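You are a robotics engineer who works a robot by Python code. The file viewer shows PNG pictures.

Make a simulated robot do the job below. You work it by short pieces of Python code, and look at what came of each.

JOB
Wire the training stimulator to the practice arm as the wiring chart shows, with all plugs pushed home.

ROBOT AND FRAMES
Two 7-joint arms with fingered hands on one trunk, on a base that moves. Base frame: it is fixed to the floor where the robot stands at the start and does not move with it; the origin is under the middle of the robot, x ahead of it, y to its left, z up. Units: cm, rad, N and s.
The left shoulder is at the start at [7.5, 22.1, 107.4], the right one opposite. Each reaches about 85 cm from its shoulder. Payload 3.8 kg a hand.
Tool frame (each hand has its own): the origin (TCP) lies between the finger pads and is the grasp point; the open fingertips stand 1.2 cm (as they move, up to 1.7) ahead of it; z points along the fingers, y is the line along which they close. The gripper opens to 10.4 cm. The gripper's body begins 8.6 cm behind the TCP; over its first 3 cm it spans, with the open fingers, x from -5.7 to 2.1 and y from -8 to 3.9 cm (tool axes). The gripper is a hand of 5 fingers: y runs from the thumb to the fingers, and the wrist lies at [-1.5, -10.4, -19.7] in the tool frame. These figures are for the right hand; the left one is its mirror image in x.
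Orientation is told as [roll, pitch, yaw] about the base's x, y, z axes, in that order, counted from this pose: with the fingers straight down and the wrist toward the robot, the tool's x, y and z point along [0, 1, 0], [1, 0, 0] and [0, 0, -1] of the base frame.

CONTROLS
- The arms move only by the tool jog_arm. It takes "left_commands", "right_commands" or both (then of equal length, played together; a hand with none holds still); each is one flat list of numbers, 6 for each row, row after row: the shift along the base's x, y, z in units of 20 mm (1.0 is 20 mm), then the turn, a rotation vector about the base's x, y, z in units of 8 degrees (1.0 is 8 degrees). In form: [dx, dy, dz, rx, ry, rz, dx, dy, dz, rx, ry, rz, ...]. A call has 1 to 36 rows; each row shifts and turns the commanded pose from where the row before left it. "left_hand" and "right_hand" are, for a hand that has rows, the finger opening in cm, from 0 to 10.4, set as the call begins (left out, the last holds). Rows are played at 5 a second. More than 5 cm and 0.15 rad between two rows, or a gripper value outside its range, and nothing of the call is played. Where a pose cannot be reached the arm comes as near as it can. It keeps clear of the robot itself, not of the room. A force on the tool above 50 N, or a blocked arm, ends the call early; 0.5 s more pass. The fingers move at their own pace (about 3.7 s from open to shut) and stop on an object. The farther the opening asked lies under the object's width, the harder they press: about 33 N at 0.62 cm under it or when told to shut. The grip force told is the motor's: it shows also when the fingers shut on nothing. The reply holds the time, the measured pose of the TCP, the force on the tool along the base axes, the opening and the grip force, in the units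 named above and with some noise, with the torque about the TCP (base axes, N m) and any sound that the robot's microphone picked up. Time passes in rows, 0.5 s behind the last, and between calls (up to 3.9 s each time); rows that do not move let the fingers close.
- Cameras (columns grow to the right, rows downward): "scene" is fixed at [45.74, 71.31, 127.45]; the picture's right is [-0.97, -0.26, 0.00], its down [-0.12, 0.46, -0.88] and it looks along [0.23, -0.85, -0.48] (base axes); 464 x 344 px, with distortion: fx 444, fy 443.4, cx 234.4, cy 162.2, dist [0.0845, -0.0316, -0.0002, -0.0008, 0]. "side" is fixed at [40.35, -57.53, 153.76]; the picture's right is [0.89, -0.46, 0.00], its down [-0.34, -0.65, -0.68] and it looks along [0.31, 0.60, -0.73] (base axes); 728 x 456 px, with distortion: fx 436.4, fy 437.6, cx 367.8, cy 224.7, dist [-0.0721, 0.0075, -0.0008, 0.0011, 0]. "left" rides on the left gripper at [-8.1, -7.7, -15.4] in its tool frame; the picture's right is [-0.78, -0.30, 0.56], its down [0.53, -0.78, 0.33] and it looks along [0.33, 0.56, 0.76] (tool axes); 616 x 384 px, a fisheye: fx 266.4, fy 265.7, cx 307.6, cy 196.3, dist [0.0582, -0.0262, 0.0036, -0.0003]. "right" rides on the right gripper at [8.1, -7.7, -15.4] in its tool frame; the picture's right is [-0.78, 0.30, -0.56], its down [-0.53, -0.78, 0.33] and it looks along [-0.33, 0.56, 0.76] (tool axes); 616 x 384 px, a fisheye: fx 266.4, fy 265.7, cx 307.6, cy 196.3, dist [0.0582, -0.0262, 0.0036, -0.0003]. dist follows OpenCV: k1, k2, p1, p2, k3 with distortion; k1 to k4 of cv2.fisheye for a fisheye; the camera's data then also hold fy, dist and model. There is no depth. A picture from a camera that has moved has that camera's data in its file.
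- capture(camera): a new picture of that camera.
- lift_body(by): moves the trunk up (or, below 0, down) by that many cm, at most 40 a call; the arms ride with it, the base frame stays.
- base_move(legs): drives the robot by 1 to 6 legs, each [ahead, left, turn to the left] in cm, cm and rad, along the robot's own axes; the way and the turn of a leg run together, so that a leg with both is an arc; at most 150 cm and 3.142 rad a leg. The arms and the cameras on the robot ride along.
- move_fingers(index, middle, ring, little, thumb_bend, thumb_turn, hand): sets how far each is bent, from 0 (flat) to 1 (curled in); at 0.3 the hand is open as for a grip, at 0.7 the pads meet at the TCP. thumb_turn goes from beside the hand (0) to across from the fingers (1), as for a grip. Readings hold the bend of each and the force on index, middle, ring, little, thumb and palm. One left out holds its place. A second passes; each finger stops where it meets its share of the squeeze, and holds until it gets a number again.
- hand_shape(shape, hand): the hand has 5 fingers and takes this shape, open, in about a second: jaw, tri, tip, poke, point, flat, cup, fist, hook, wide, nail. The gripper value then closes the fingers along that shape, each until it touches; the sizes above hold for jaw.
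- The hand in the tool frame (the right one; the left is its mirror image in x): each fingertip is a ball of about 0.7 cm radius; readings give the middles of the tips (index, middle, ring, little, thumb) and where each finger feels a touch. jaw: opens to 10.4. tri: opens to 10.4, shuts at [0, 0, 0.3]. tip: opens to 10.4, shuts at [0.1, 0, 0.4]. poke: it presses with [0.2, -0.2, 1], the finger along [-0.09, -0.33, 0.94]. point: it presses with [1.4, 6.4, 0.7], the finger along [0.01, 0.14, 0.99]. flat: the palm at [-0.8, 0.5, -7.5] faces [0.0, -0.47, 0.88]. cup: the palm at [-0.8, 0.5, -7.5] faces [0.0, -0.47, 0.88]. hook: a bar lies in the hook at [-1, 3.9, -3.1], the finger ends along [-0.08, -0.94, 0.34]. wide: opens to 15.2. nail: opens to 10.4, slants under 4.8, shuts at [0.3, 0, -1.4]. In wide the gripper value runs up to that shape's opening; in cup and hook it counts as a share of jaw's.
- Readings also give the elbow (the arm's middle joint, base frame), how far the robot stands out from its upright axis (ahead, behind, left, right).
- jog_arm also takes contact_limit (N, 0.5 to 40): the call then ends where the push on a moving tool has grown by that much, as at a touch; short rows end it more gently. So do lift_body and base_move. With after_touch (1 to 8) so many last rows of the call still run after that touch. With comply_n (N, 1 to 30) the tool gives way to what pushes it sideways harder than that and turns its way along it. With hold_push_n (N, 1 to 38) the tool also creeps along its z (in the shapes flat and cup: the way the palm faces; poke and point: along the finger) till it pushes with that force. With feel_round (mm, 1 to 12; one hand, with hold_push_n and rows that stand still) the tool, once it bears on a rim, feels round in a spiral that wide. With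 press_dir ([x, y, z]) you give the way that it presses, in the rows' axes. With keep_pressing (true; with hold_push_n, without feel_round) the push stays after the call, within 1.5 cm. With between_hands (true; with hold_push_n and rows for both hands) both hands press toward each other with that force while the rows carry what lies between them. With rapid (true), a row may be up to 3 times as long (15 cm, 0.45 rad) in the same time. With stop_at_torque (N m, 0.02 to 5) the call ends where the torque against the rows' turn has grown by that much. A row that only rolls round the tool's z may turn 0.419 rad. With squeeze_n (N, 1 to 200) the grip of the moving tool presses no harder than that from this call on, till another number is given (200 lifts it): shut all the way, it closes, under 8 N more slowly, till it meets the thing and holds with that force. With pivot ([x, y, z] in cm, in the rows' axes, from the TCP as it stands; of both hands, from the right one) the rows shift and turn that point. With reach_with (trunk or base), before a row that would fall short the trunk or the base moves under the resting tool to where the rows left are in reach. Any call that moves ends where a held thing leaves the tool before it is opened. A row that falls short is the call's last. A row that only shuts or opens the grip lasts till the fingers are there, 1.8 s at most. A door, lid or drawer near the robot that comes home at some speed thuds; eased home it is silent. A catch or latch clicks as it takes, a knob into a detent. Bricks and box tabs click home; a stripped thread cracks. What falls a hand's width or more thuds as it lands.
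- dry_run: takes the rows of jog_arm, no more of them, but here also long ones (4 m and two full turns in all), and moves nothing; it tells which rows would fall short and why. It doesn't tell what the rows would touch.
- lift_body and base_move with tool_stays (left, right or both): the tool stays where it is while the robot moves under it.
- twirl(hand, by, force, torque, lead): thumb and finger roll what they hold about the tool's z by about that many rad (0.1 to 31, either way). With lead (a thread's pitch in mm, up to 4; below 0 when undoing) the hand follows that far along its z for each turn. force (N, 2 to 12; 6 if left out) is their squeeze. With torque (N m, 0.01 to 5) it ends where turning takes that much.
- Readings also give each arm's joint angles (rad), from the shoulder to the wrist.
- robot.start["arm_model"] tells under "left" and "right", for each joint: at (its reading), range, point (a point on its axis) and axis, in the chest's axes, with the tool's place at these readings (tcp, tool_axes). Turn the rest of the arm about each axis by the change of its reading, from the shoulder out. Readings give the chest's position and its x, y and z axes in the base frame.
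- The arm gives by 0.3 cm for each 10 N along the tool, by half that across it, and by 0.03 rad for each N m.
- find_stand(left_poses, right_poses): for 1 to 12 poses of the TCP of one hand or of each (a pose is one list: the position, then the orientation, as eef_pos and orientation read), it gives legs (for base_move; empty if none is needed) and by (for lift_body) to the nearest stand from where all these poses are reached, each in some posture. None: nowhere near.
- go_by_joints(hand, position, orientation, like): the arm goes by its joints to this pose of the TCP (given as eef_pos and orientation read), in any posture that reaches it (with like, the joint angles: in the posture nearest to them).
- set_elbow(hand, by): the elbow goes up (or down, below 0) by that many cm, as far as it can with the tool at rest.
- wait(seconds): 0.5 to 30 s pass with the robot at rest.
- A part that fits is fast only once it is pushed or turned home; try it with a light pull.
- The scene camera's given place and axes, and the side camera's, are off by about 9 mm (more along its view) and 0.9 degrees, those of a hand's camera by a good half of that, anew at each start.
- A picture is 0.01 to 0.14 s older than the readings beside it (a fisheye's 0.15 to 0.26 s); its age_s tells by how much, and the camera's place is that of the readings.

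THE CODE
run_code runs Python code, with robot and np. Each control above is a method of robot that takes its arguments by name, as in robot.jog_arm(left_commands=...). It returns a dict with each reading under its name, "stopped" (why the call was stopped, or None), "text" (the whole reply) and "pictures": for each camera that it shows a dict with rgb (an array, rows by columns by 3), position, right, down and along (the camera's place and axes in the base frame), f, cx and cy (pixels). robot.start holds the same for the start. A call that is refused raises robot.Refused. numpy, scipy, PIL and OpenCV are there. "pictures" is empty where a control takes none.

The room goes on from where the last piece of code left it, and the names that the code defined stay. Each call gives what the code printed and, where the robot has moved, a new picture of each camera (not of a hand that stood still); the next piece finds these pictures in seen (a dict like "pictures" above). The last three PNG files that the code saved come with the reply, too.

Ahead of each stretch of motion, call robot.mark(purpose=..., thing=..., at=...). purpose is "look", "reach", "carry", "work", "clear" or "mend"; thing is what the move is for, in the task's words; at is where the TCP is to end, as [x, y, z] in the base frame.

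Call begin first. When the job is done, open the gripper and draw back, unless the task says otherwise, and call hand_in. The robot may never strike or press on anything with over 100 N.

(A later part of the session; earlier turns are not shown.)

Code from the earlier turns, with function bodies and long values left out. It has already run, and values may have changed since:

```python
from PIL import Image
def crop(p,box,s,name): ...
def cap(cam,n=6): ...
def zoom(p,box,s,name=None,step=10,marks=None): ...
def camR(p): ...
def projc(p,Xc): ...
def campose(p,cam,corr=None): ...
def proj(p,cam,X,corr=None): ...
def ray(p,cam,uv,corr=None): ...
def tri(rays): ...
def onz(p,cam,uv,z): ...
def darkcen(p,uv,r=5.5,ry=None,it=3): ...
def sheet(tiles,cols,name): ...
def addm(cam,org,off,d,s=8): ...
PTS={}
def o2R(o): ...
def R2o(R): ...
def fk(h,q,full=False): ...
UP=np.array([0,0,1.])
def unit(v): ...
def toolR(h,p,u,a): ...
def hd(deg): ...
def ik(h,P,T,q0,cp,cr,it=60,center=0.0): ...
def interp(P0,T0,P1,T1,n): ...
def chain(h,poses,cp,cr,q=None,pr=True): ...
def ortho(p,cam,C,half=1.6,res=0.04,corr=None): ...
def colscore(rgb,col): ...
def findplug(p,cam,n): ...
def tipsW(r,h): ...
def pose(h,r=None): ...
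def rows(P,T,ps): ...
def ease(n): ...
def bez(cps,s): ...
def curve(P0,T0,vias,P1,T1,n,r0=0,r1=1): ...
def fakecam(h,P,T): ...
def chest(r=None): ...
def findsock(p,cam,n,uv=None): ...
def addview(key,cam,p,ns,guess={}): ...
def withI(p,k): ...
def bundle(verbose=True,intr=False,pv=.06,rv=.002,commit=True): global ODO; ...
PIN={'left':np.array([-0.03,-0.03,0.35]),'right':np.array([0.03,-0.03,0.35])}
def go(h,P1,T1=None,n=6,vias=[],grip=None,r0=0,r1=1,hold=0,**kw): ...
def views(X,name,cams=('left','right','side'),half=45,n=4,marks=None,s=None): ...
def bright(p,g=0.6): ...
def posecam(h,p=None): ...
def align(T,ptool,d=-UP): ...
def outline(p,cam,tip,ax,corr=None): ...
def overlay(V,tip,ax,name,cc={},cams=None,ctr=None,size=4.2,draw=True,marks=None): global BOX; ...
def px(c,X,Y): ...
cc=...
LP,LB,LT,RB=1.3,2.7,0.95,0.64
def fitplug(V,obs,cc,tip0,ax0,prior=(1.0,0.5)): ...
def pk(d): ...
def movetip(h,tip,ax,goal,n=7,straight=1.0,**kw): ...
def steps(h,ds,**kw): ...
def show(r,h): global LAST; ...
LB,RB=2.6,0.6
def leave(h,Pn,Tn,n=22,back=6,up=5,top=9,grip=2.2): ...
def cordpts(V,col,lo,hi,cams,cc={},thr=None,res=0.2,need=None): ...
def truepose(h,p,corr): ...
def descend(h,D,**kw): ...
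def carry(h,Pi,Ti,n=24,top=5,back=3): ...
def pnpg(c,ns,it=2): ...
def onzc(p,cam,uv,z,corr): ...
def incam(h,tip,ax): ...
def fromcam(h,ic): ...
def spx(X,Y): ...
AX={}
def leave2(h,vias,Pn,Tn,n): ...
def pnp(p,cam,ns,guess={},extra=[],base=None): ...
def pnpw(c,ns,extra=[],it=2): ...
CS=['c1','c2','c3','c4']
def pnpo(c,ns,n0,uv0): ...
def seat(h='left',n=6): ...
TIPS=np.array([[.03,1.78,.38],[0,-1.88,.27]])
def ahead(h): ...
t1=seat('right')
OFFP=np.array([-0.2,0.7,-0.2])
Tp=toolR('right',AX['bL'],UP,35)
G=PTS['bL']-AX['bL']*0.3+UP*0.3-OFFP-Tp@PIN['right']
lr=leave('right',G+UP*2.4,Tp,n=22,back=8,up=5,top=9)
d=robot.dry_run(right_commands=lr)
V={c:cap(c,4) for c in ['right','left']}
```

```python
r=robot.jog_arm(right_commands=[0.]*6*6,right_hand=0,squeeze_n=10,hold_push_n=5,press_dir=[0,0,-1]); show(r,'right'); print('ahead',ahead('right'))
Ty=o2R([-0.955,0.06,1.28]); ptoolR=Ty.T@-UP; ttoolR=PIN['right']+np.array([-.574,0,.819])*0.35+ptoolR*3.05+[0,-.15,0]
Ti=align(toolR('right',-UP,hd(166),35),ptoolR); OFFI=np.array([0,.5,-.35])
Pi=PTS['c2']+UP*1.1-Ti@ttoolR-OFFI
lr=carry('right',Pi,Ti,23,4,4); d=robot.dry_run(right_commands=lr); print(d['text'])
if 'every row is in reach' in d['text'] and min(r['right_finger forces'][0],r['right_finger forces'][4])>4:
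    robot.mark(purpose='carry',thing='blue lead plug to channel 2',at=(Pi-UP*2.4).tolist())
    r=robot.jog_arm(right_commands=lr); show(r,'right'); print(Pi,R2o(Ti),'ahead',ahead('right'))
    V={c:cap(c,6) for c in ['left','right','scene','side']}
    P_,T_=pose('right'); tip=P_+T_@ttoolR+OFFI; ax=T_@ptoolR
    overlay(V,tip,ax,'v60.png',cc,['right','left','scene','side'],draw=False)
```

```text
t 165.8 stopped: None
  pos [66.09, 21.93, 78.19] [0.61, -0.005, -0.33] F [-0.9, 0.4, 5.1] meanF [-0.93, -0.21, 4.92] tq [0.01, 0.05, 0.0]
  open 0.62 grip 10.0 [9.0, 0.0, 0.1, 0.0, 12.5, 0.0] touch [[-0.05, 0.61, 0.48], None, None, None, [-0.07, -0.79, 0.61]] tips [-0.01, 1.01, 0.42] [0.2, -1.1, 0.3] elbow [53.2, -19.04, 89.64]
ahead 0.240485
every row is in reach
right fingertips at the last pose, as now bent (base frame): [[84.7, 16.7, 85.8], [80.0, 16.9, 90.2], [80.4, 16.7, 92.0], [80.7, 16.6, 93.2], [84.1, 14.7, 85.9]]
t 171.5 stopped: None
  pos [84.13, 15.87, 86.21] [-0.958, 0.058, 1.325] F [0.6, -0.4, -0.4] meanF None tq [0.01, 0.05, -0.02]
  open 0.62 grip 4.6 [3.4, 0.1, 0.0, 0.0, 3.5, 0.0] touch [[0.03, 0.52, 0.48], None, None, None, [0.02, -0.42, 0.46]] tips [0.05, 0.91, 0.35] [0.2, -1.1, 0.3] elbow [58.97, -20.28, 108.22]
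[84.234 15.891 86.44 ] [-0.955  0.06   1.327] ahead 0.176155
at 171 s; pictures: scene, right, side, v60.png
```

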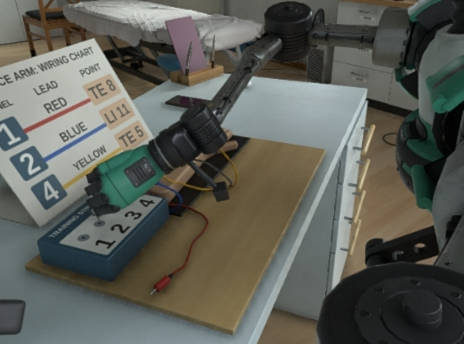

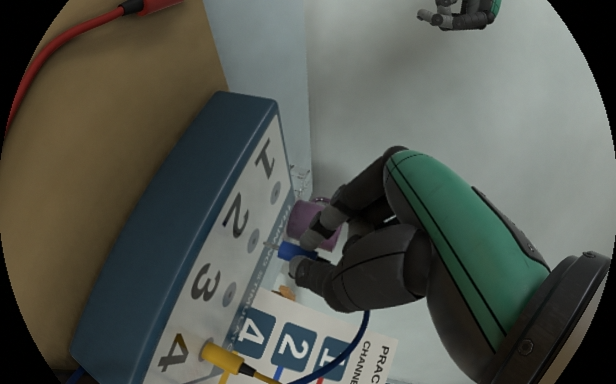

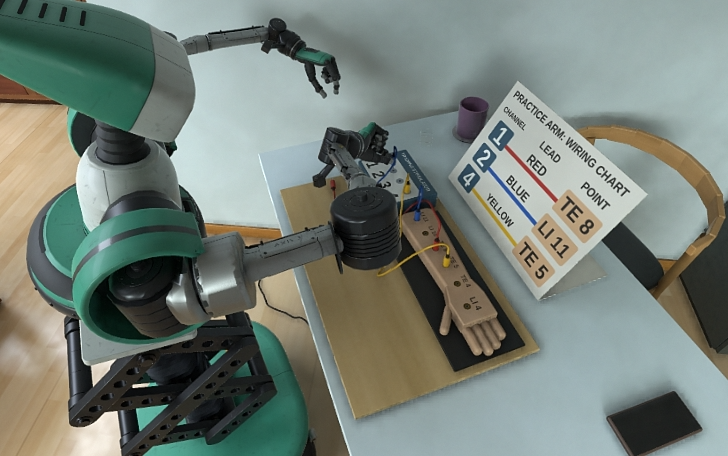

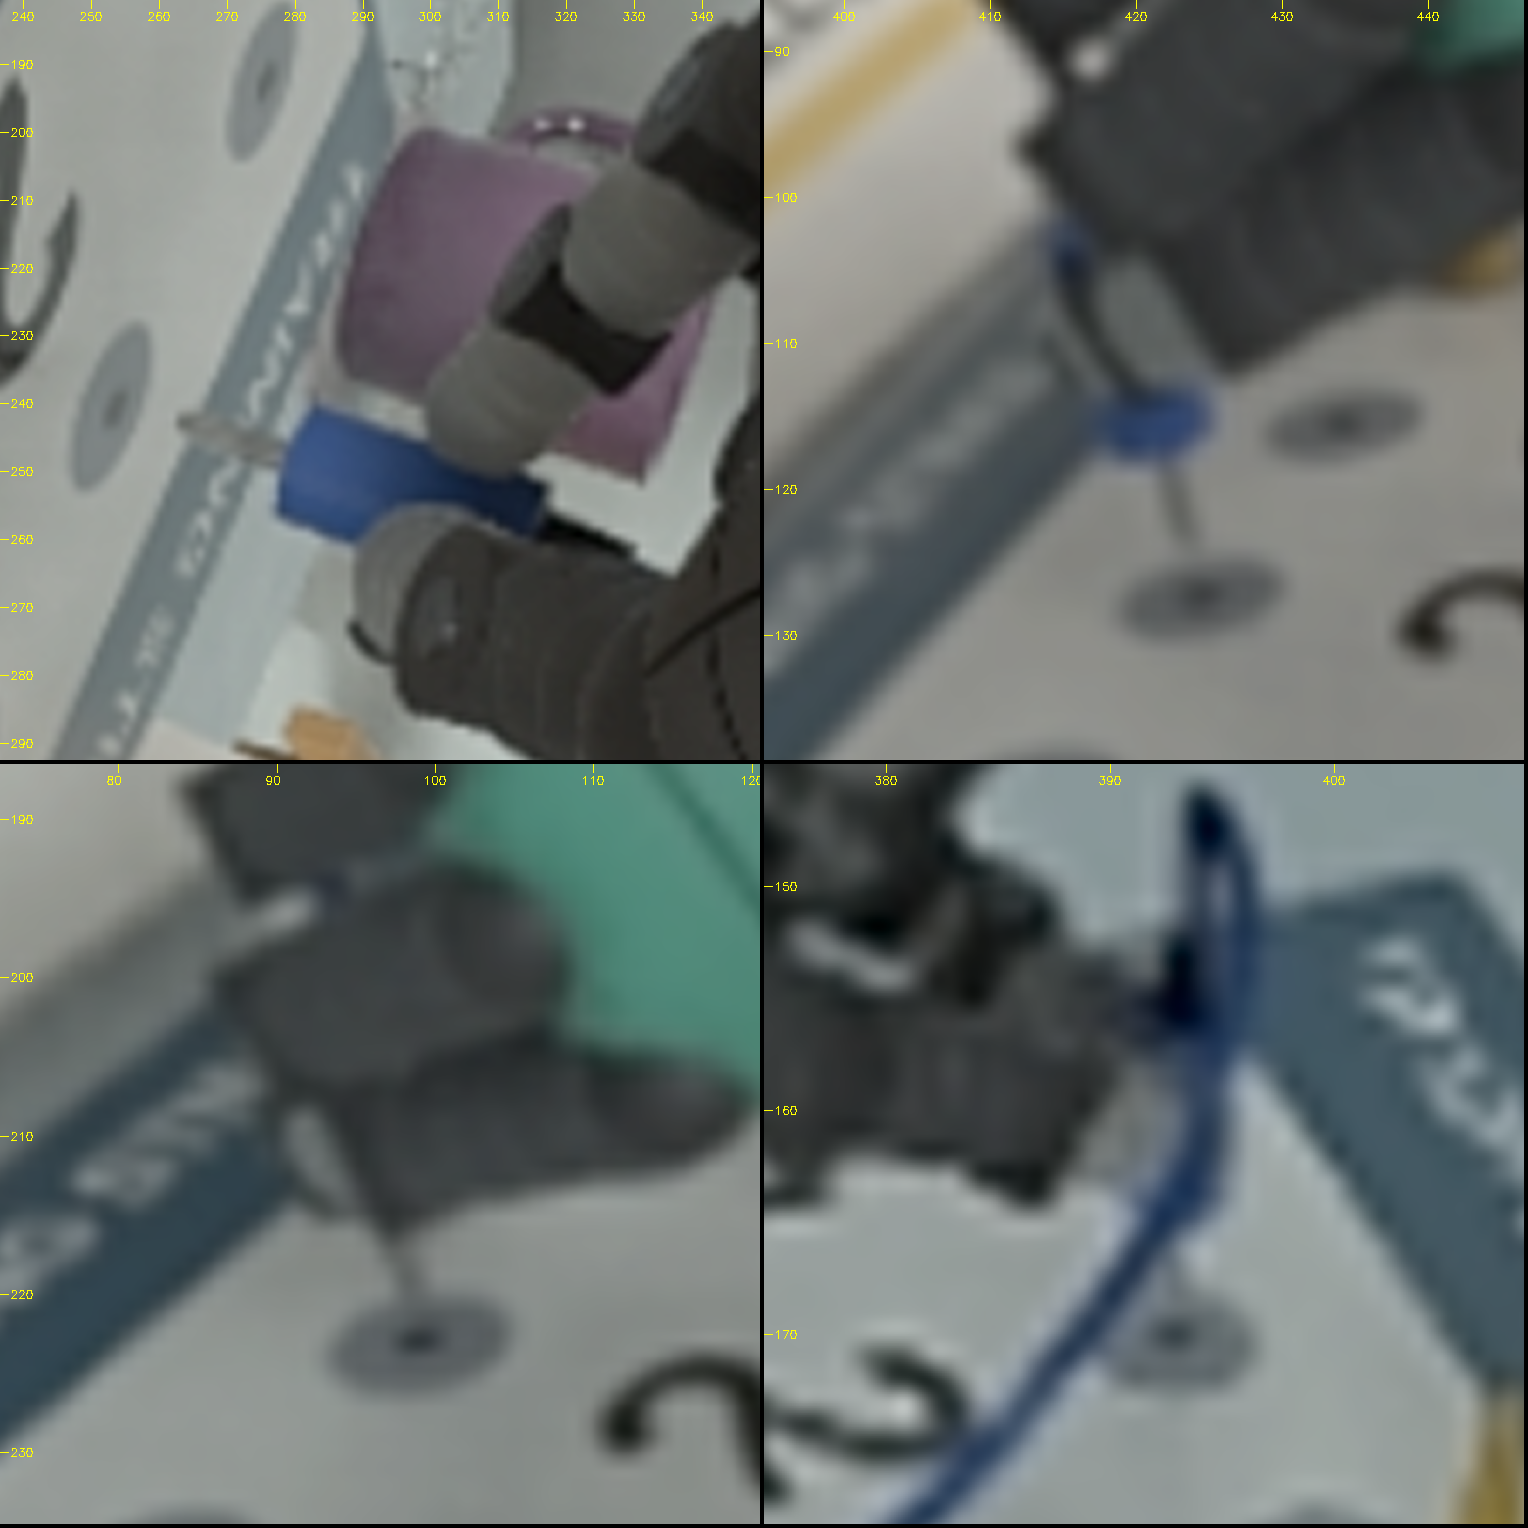

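```python
pnpo('right',CS[:3],'c2',px('right',111,407)); pnpw('left',CS[:3],it=1)
ob=pk(dict(right=[(178,422,'tip'),(235,443,'axis'),(298,462,'front'),(322,406,'edge'),(420,435,'edge'),(545,483,'edge'),(285,520,'edge'),(345,543,'edge'),(546,510,'edge')],
  left=[(1188,547,'tip'),(1172,490,'axis'),(1160,448,'front'),(1095,430,'edge'),(1213,410,'edge'),(1050,250,'edge')],
  scene=[(418,1303,'tip'),(403,1262,'axis')],side=[(1178,1275,'axis'),(1183,985,'axis')]))
tip,ax=fitplug(V,ob,cc,tip,ax); print(tip-PTS['c2'],ax)
Pt,Tt=truepose('right',V['right'],cc['right']); print('pinch-socket',Pt+Tt@PIN['right']-PTS['c2'])
overlay(V,tip,ax,'v61.png',cc,['right','left','scene','side'],marks=[PTS['c2']])
```

```text
right shift world [-0.042  0.744 -0.465] [ 0.467  0.204 -0.043] post [[0.1, -0.1], [-0.1, 0.2], [-0.0, -0.1]]
right shift world [-0.042  0.745 -0.465] [ 0.467  0.204 -0.043] post [[0.1, -0.1], [-0.1, 0.2], [-0.0, -0.1]]
left shift world [-0.036  1.054  0.056] [ 0.325 -0.097 -0.538] post [[-0.4, 0.0], [0.0, -0.0], [0.4, -0.0]]
fit res [ 0.2  0.   0.7 -1.4 -0.2 -1.1 -1.9  0.2 -0.1 -1.  -0.  -0.1 -0.8 -0.  -0.2 -1.1 -0.6 -1.   0.8 -0.8 -0.3 -0.2  3.2  1.4] sd [0.044 0.023 0.024 0.012 0.026]
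[-0.062  0.091  0.789] [-0.027 -0.008 -1.   ]
pinch-socket [-0.509  0.27   3.81 ]
at 171 s; pictures: v61.png
```

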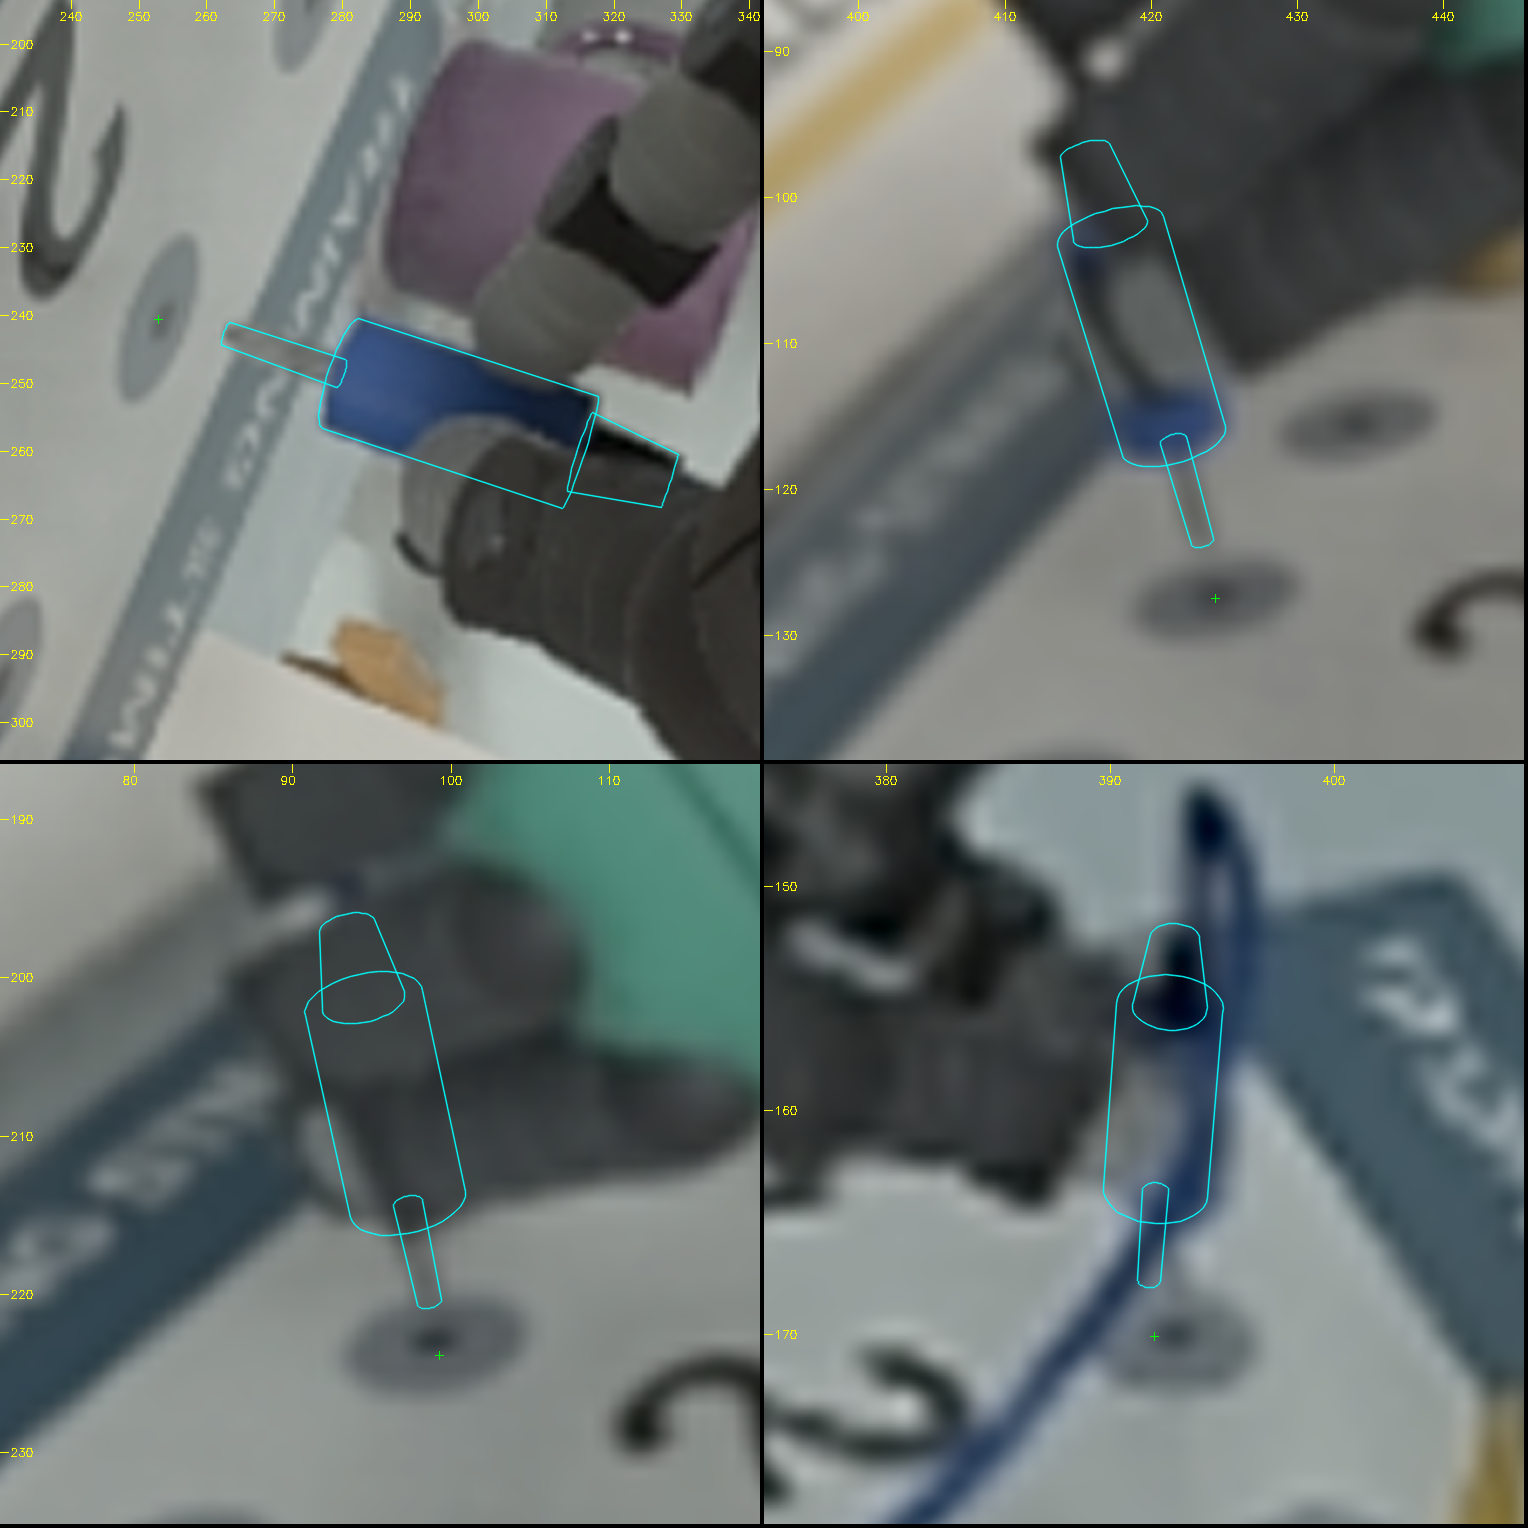

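```python
import inspect
print(pose('right'))
print({k:np.round(v,2) for k,v in PTS.items()})
print(tip,ax,OFFI,OFFP,ttoolR,ptoolR)
```

```text
(array([84.13, 15.87, 86.21]), array([[-0.569,  0.243,  0.785],
       [ 0.094,  0.968, -0.231],
       [-0.817, -0.058, -0.574]]))
{'LI10': array([81.34, -5.54, 80.73]), 'LI11': array([81.93, -0.82, 80.73]), 'LI4': array([ 78.42, -25.78,  80.72]), 'TE4': array([ 79.81, -20.37,  80.72]), 'TE5': array([ 80.45, -15.17,  80.72]), 'TE8': array([ 80.95, -10.35,  80.73]), 'bL': array([65.88, 23.01, 77.42]), 'bLt': array([66.77, 25.6 , 77.42]), 'bR': array([ 58.99, -30.96,  77.41]), 'bRt': array([ 58.65, -33.64,  77.31]), 'c1': array([85.33, 20.26, 81.72]), 'c2': array([84.79, 16.05, 81.72]), 'c3': array([84.27, 11.85, 81.72]), 'c4': array([83.74,  7.65, 81.72]), 'kL': array([57.43, 27.96, 76.36]), 'kR': array([ 49.78, -33.89,  76.36]), 'rL': array([70.56, 22.75, 77.42]), 'rLt': array([71.36, 25.34, 77.42]), 'rR': array([ 64.16, -31.35,  77.42]), 'rRt': array([ 63.83, -34.  ,  77.33]), 'yL': array([60.08, 23.67, 77.42]), 'yLt': array([60.12, 26.33, 77.42]), 'yR': array([ 54.85, -30.  ,  77.43]), 'yRt': array([ 54.55, -32.59,  77.48])}
[84.725 16.145 82.512] [-0.027 -0.008 -1.   ] [ 0.    0.5  -0.35] [-0.2  0.7 -0.2] [2.314 0.003 2.395] [0.815 0.06  0.577]
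at 171 s; pictures: none, as the robot has not moved
```

```python
robot.mark(purpose='work',thing='blue plug into channel 2',at=[84.17,15.77,84.45])
d=steps('right',[(0.04,-0.05,-0.3),(0.01,-0.04,-0.3),(-0.005,0,-0.25),(-0.005,0,-0.2),(-0.005,0,-0.2),(-0.005,0,-0.2),(-0.005,0,-0.15),(-0.005,0,-0.15),(0,0,0),(0,0,0)],contact_limit=8)
print(ahead('right'))
V={c:cap(c,6) for c in ['right','left','scene','side']}
P_,T_=pose('right'); tip=PTS['c2']-UP*0.7; 
overlay(V,tip,ax,'v62.png',cc,['right','left','scene','side'],draw=False)
```

```text
t 173.6 stopped: None
  pos [84.01, 15.88, 84.47] [-0.96, 0.059, 1.326] F [-0.6, 1.0, 2.9] meanF [-0.18, 0.66, 3.33] tq [0.02, 0.0, 0.0]
  open 0.65 grip 9.6 [7.7, 0.1, 0.0, 0.1, 7.3, 0.1] touch [[0.0, 0.51, 0.62], None, None, None, [-0.15, -0.39, 0.38]] tips [0.05, 0.91, 0.35] [0.1, -0.96, 0.23] elbow [59.04, -20.59, 107.13]
  moved [-0.12  0.01 -1.74]
0.25809
at 174 s; pictures: scene, right, side, v62.png
```

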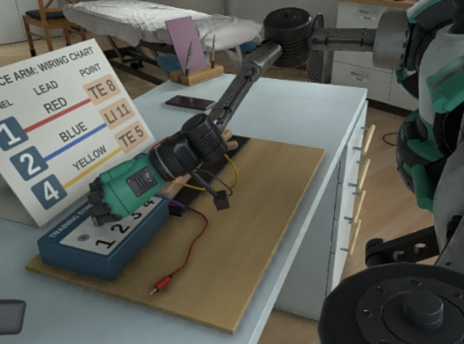

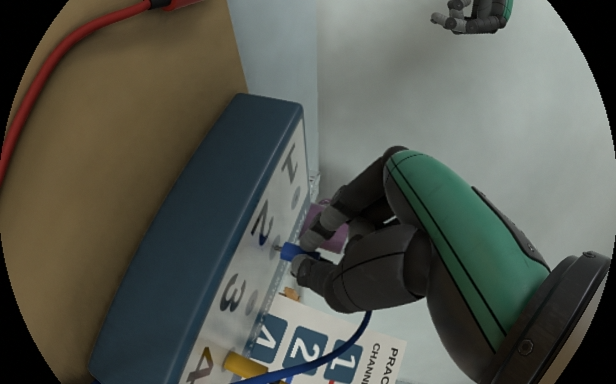

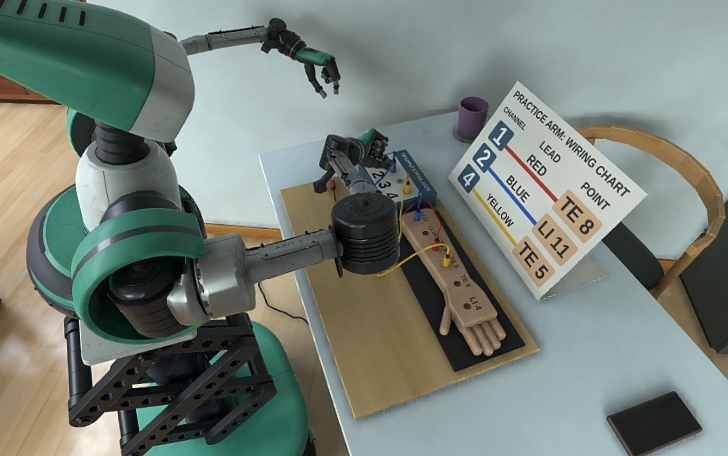

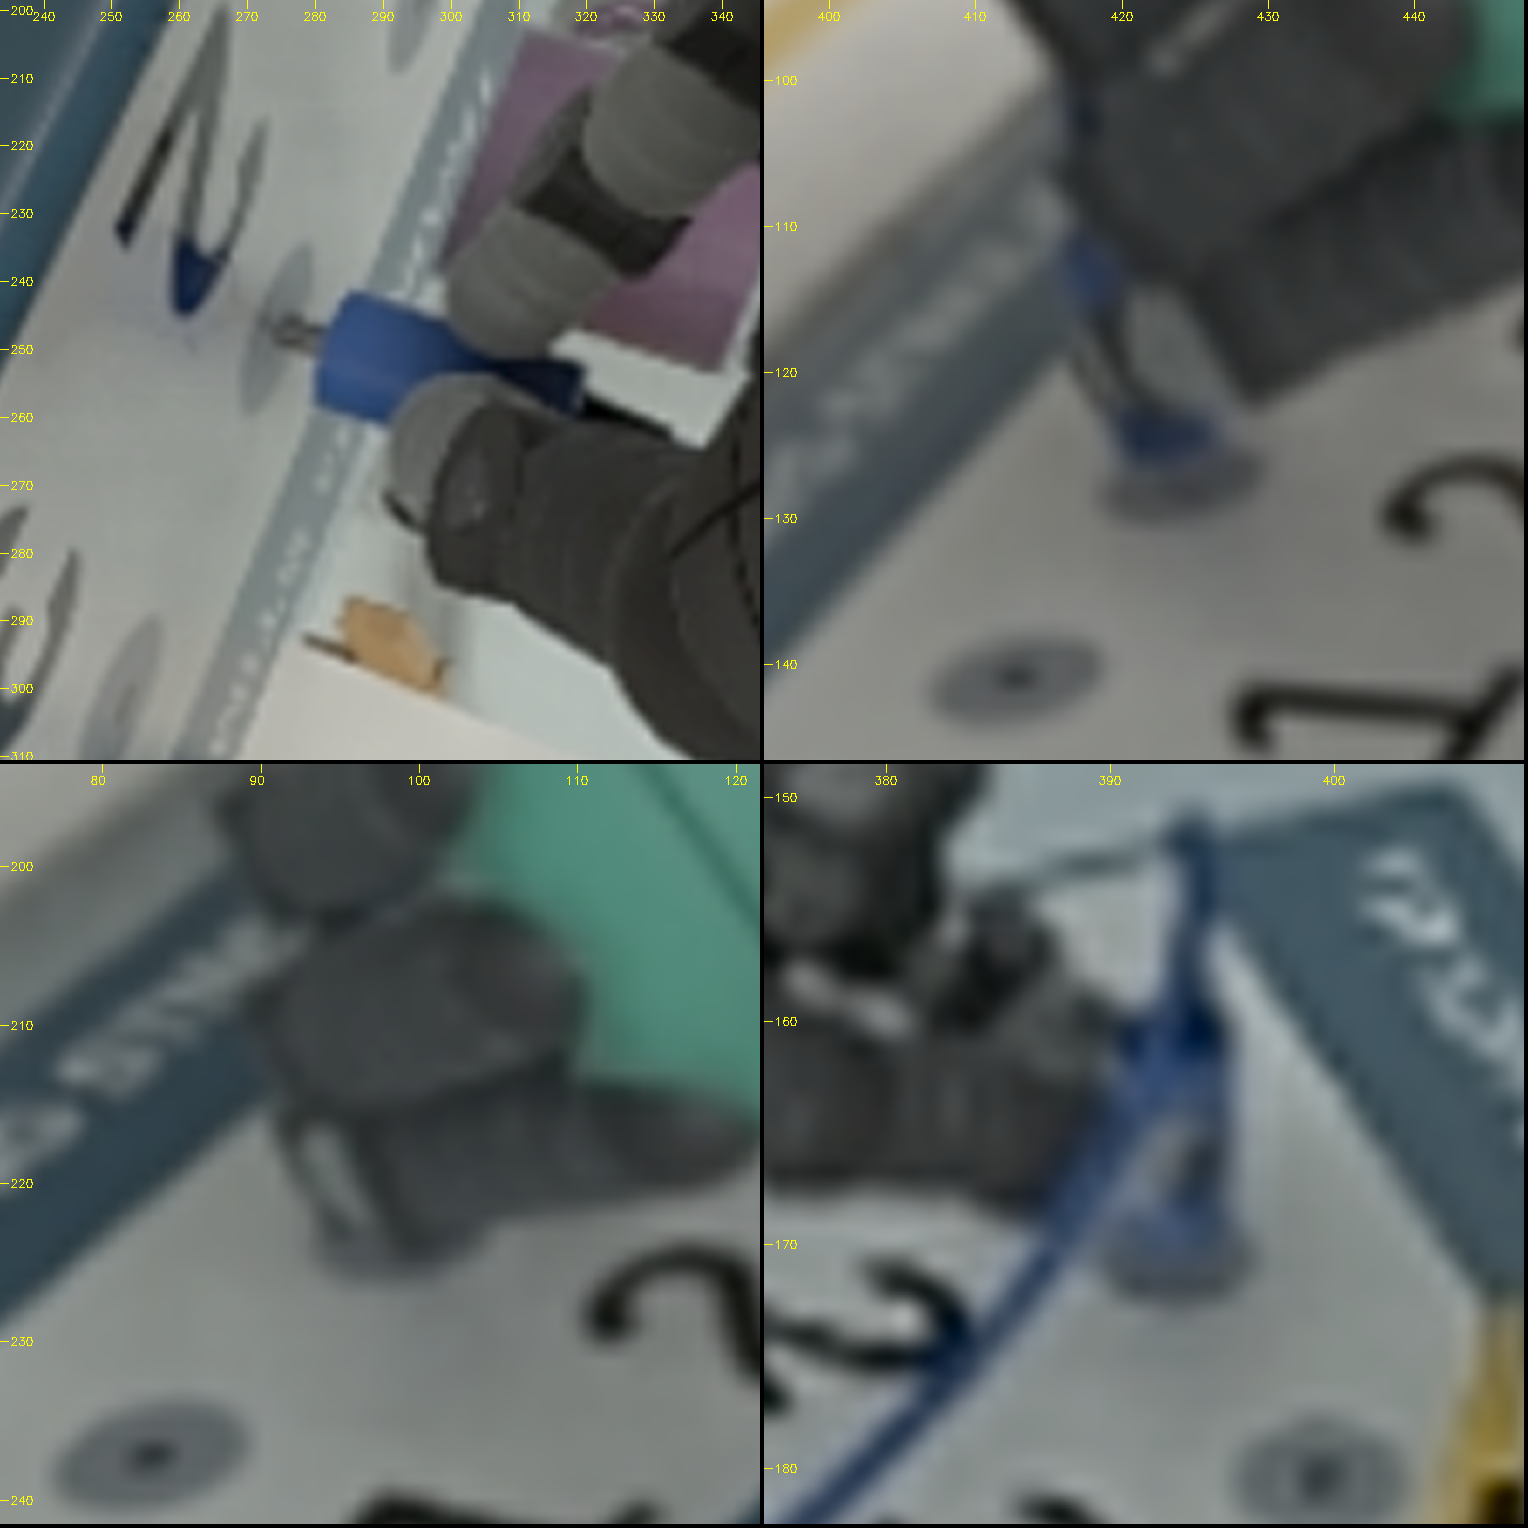

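```python
d=steps('right',[(0.05,-0.03,-0.12),(0.05,-0.03,-0.12),(0,0,0),(0,0,0)],contact_limit=5)
print(ahead('right'))
Image.fromarray(seat('right')).save('v63.png')
```

```text
t 174.9 stopped: stopped in row 4 (right hand): the force on the tool changed by as much as was asked; the commanded pose now lies on the row's line, as far along as the tool got
  pos [83.98, 15.87, 84.43] [-0.956, 0.06, 1.324] F [-2.9, -0.5, 2.4] meanF [-5.18, 0.45, 4.16] tq [0.0, -0.01, -0.01]
  open 0.5 grip 5.1 [0.0, 0.0, 0.1, 0.0, 5.0, 0.1] touch [None, None, None, None, [-0.04, -0.13, 0.5]] tips [0.18, 0.6, 0.28] [0.09, -0.63, 0.19] elbow [58.96, -20.65, 106.96]
  moved [-0.03 -0.01 -0.04]
None
at 175 s; pictures: scene, side, v63.png
```

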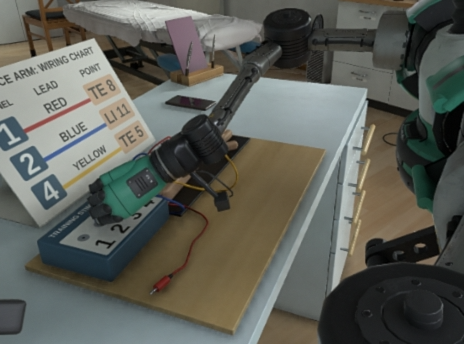

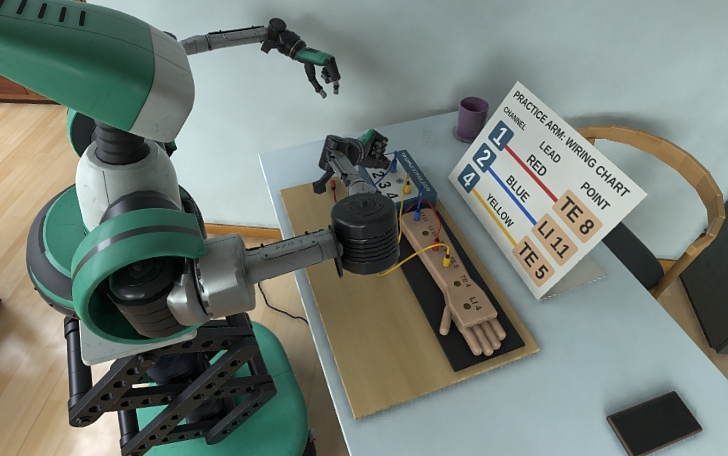

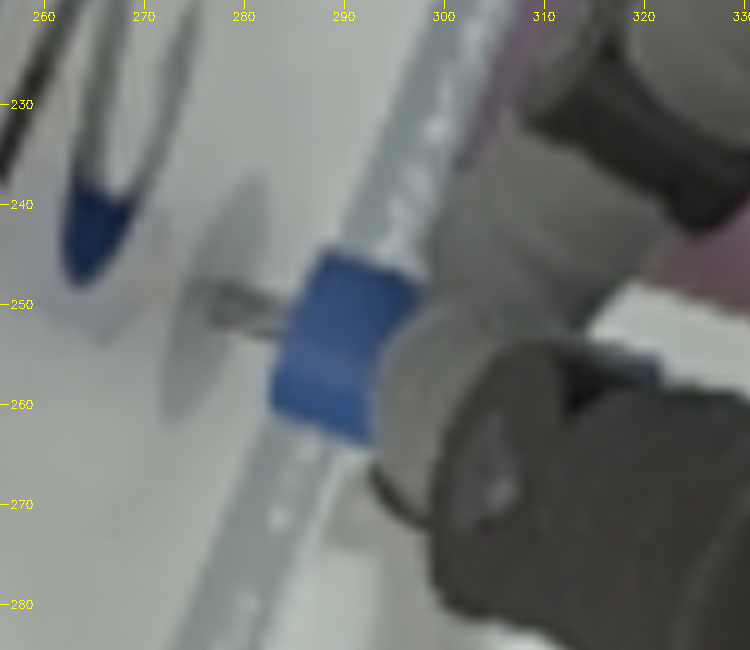

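```python
robot.mark(purpose='mend',thing='blue plug in channel 2',at=[84.5,15.72,84.65])
d=steps('right',[(0,0,0),(0,0,0.05),(0,0,0.05),(0.12,-0.04,0.05),(0.2,-0.06,0.05),(0.2,-0.05,0.0),(0,0,0)],right_hand=2.1)
V={c:cap(c,6) for c in ['right','left','scene','side']}
pnpw('right',['c1','c3'])
Pt,Tt=truepose('right',V['right'],cc['right']); print(Pt+Tt@PIN['right']-PTS['c2'], PIN['right'])
overlay(V,tip,ax,'v64.png',cc,['right','left','scene','side'],draw=False)
```

```text
t 177.1 stopped: None
  pos [84.68, 15.54, 84.63] [-0.958, 0.061, 1.327] F [0.6, 0.1, 0.2] meanF None tq [-0.03, -0.03, 0.01]
  open 2.09 grip 0.1 [0.1, 0.0, 0.0, 0.0, 0.0, 0.0] touch None tips [0.05, 1.8, 0.42] [-0.03, -1.8, 0.3] elbow [59.03, -20.42, 106.83]
  moved [ 0.7  -0.33  0.2 ]
right shift world [-1.398  1.191  0.565] [ 0.236 -0.113  0.567] post [[0.1, -0.2], [-0.1, 0.1]]
right shift world [-2.731  0.839  1.37 ] [-1.482 -0.128  1.309] post [[-0.1, -0.5], [0.1, 0.5]]
[-2.714  0.596  3.919] [ 0.03 -0.03  0.35]
at 177 s; pictures: scene, right, side, v64.png
```

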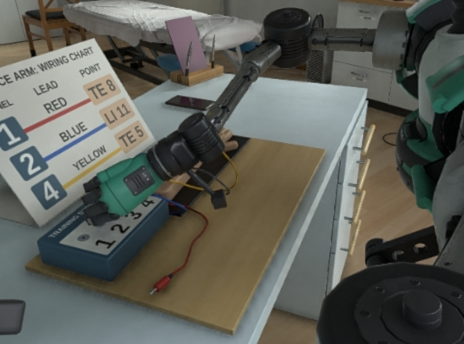

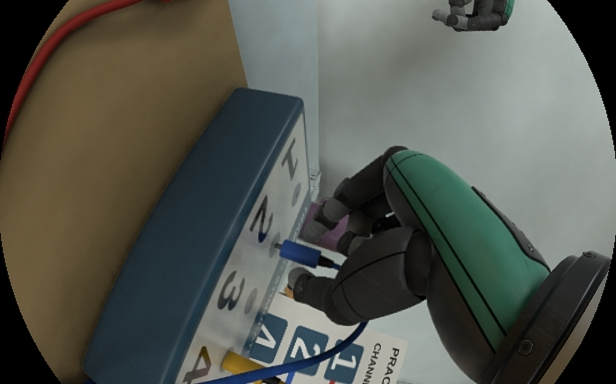

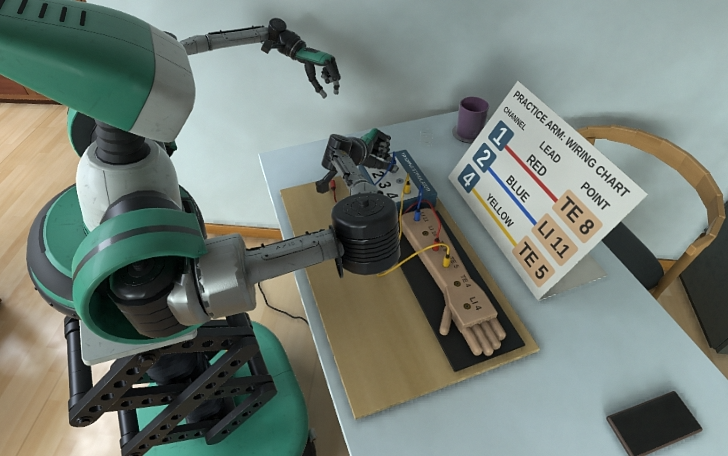

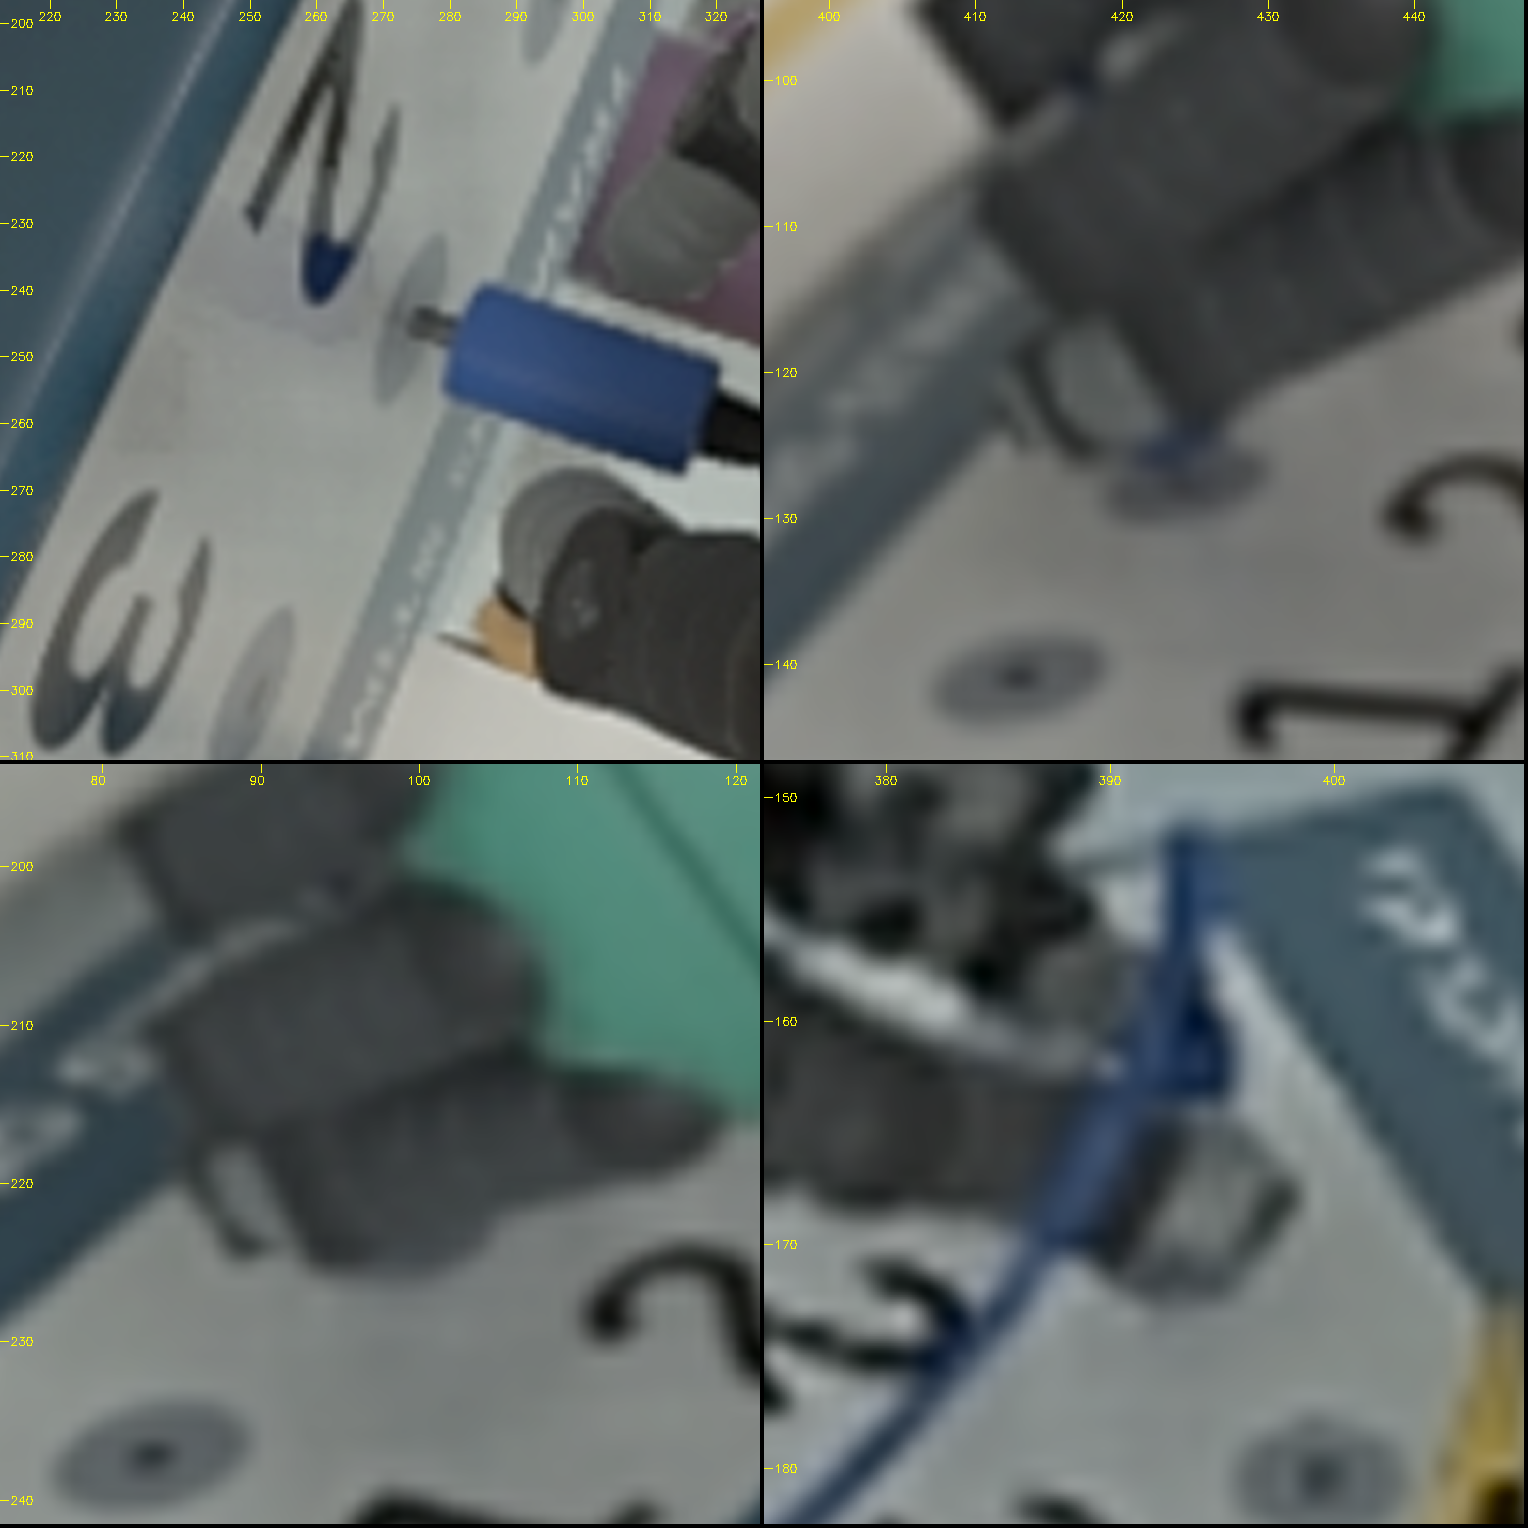

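```python
robot.mark(purpose='work',thing='blue plug into channel 2',at=[84.5,15.4,83.1])
d=steps('right',[(0,0,0)]*6,right_hand=0,squeeze_n=20)
a=ahead('right'); print(a)
if a is not None and abs(a)<0.14:
    d=steps('right',[(-0.022,-0.02,-0.2)]*8+[(0,0,0)]*2,contact_limit=22)
    print(ahead('right'))
Image.fromarray(seat('right')).save('v65.png')
```

```text
t 179.5 stopped: None
  pos [84.67, 15.57, 84.63] [-0.958, 0.058, 1.326] F [1.0, 1.0, 1.4] meanF [0.14, 0.95, 0.41] tq [0.03, -0.02, 0.02]
  open 0.7 grip 20.3 [18.5, 0.0, 0.0, 0.0, 17.1, 0.0] touch [[0.1, 0.66, 0.51], None, None, None, [0.13, -0.63, 0.16]] tips [0.08, 0.85, 0.39] [0.06, -1.07, 0.24] elbow [59.03, -20.42, 106.83]
  moved [-0.01  0.03  0.  ]
-0.00945
t 181.7 stopped: None
  pos [84.62, 15.6, 83.7] [-0.966, 0.05, 1.326] F [1.5, 2.3, 14.8] meanF [2.21, 2.41, 14.39] tq [0.07, -0.06, 0.02]
  open 0.7 grip 19.9 [19.9, 0.1, 0.1, 0.0, 17.4, 0.1] touch [[0.06, 0.57, 0.5], None, None, None, [-0.06, -0.62, 0.07]] tips [0.11, 0.9, 0.38] [-0.03, -1.15, 0.23] elbow [59.31, -20.56, 106.33]
 * heard: snap
  moved [-0.05  0.03 -0.93]
0.006579999999999996
at 182 s; pictures: scene, right, side, v65.png
```

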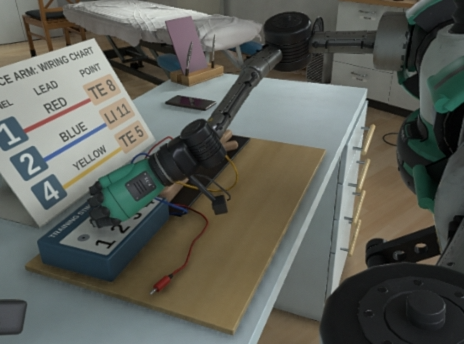

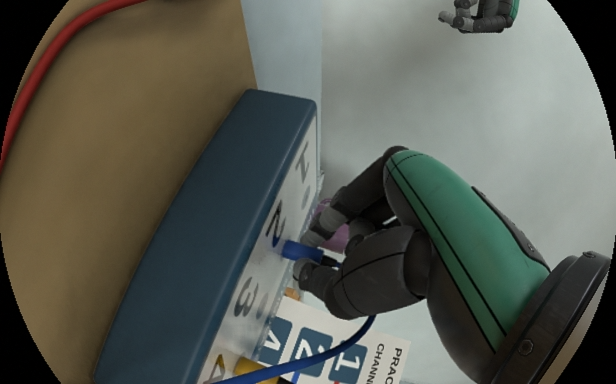

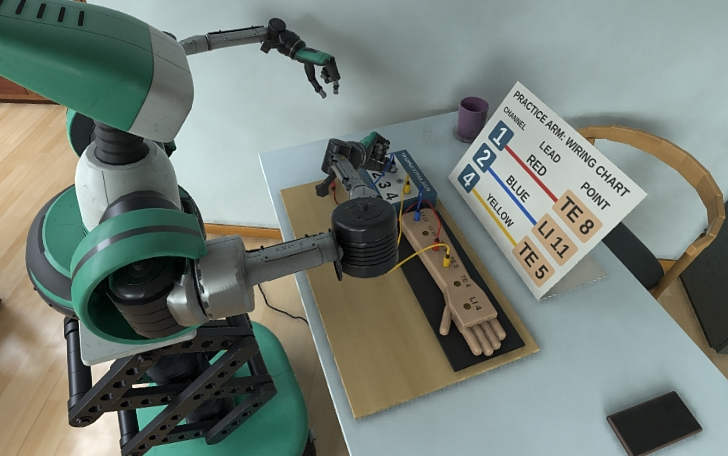

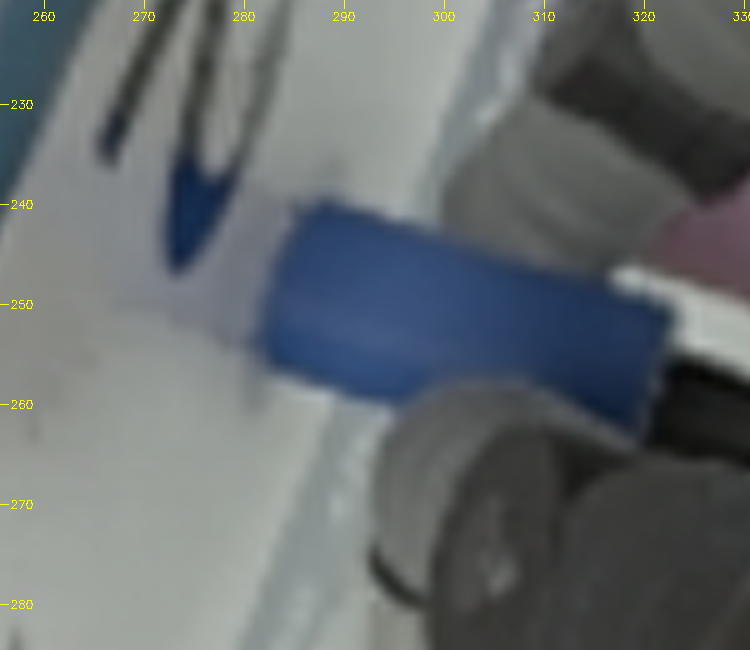

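```python
robot.mark(purpose='work',thing='blue plug in channel 2 (light pull check)',at=[84.7,15.6,84.5])
d=steps('right',[(0.025,0.025,0.25)]*6+[(0,0,0)]*2,squeeze_n=12)
s1=seat('right')
V={c:cap(c,8) for c in ['right','left','scene','side']}
tiles=[]
for c in ['left','scene','side']:
    u,v=proj(V[c],c,PTS['rL'],cc.get(c) if c=='left' else None)[0]; print(c,u,v)
cc2={'left':cc['left']}
overlay(V,PTS['rLt'],AX['rL'],'v66.png',cc2,['left','scene','side'],draw=True,size=5)
Image.fromarray(s1).save('v67.png')
print(AX['rL'],LP,LB,LT)
```

```text
t 184.0 stopped: None
  pos [84.77, 15.72, 84.24] [-0.958, 0.06, 1.325] F [2.3, 0.7, -1.7] meanF [0.72, 0.67, -0.44] tq [-0.01, 0.02, 0.0]
  open 0.76 grip 12.3 [10.4, 0.0, 0.1, 0.0, 10.2, 0.0] touch [[0.32, 0.49, 0.5], None, None, None, [0.38, -0.69, 0.2]] tips [0.31, 0.85, 0.44] [0.37, -1.22, 0.25] elbow [59.02, -20.68, 106.86]
  moved [0.15 0.12 0.54]
left 507.98472884669826 180.0035916366872
scene 161.65277777844273 283.1805555545236
side 332.1122279139973 183.87987426286293
[0.294 0.956 0.   ] 1.3 2.6 0.95
at 184 s; pictures: scene, right, side, v66.png, v67.png
```

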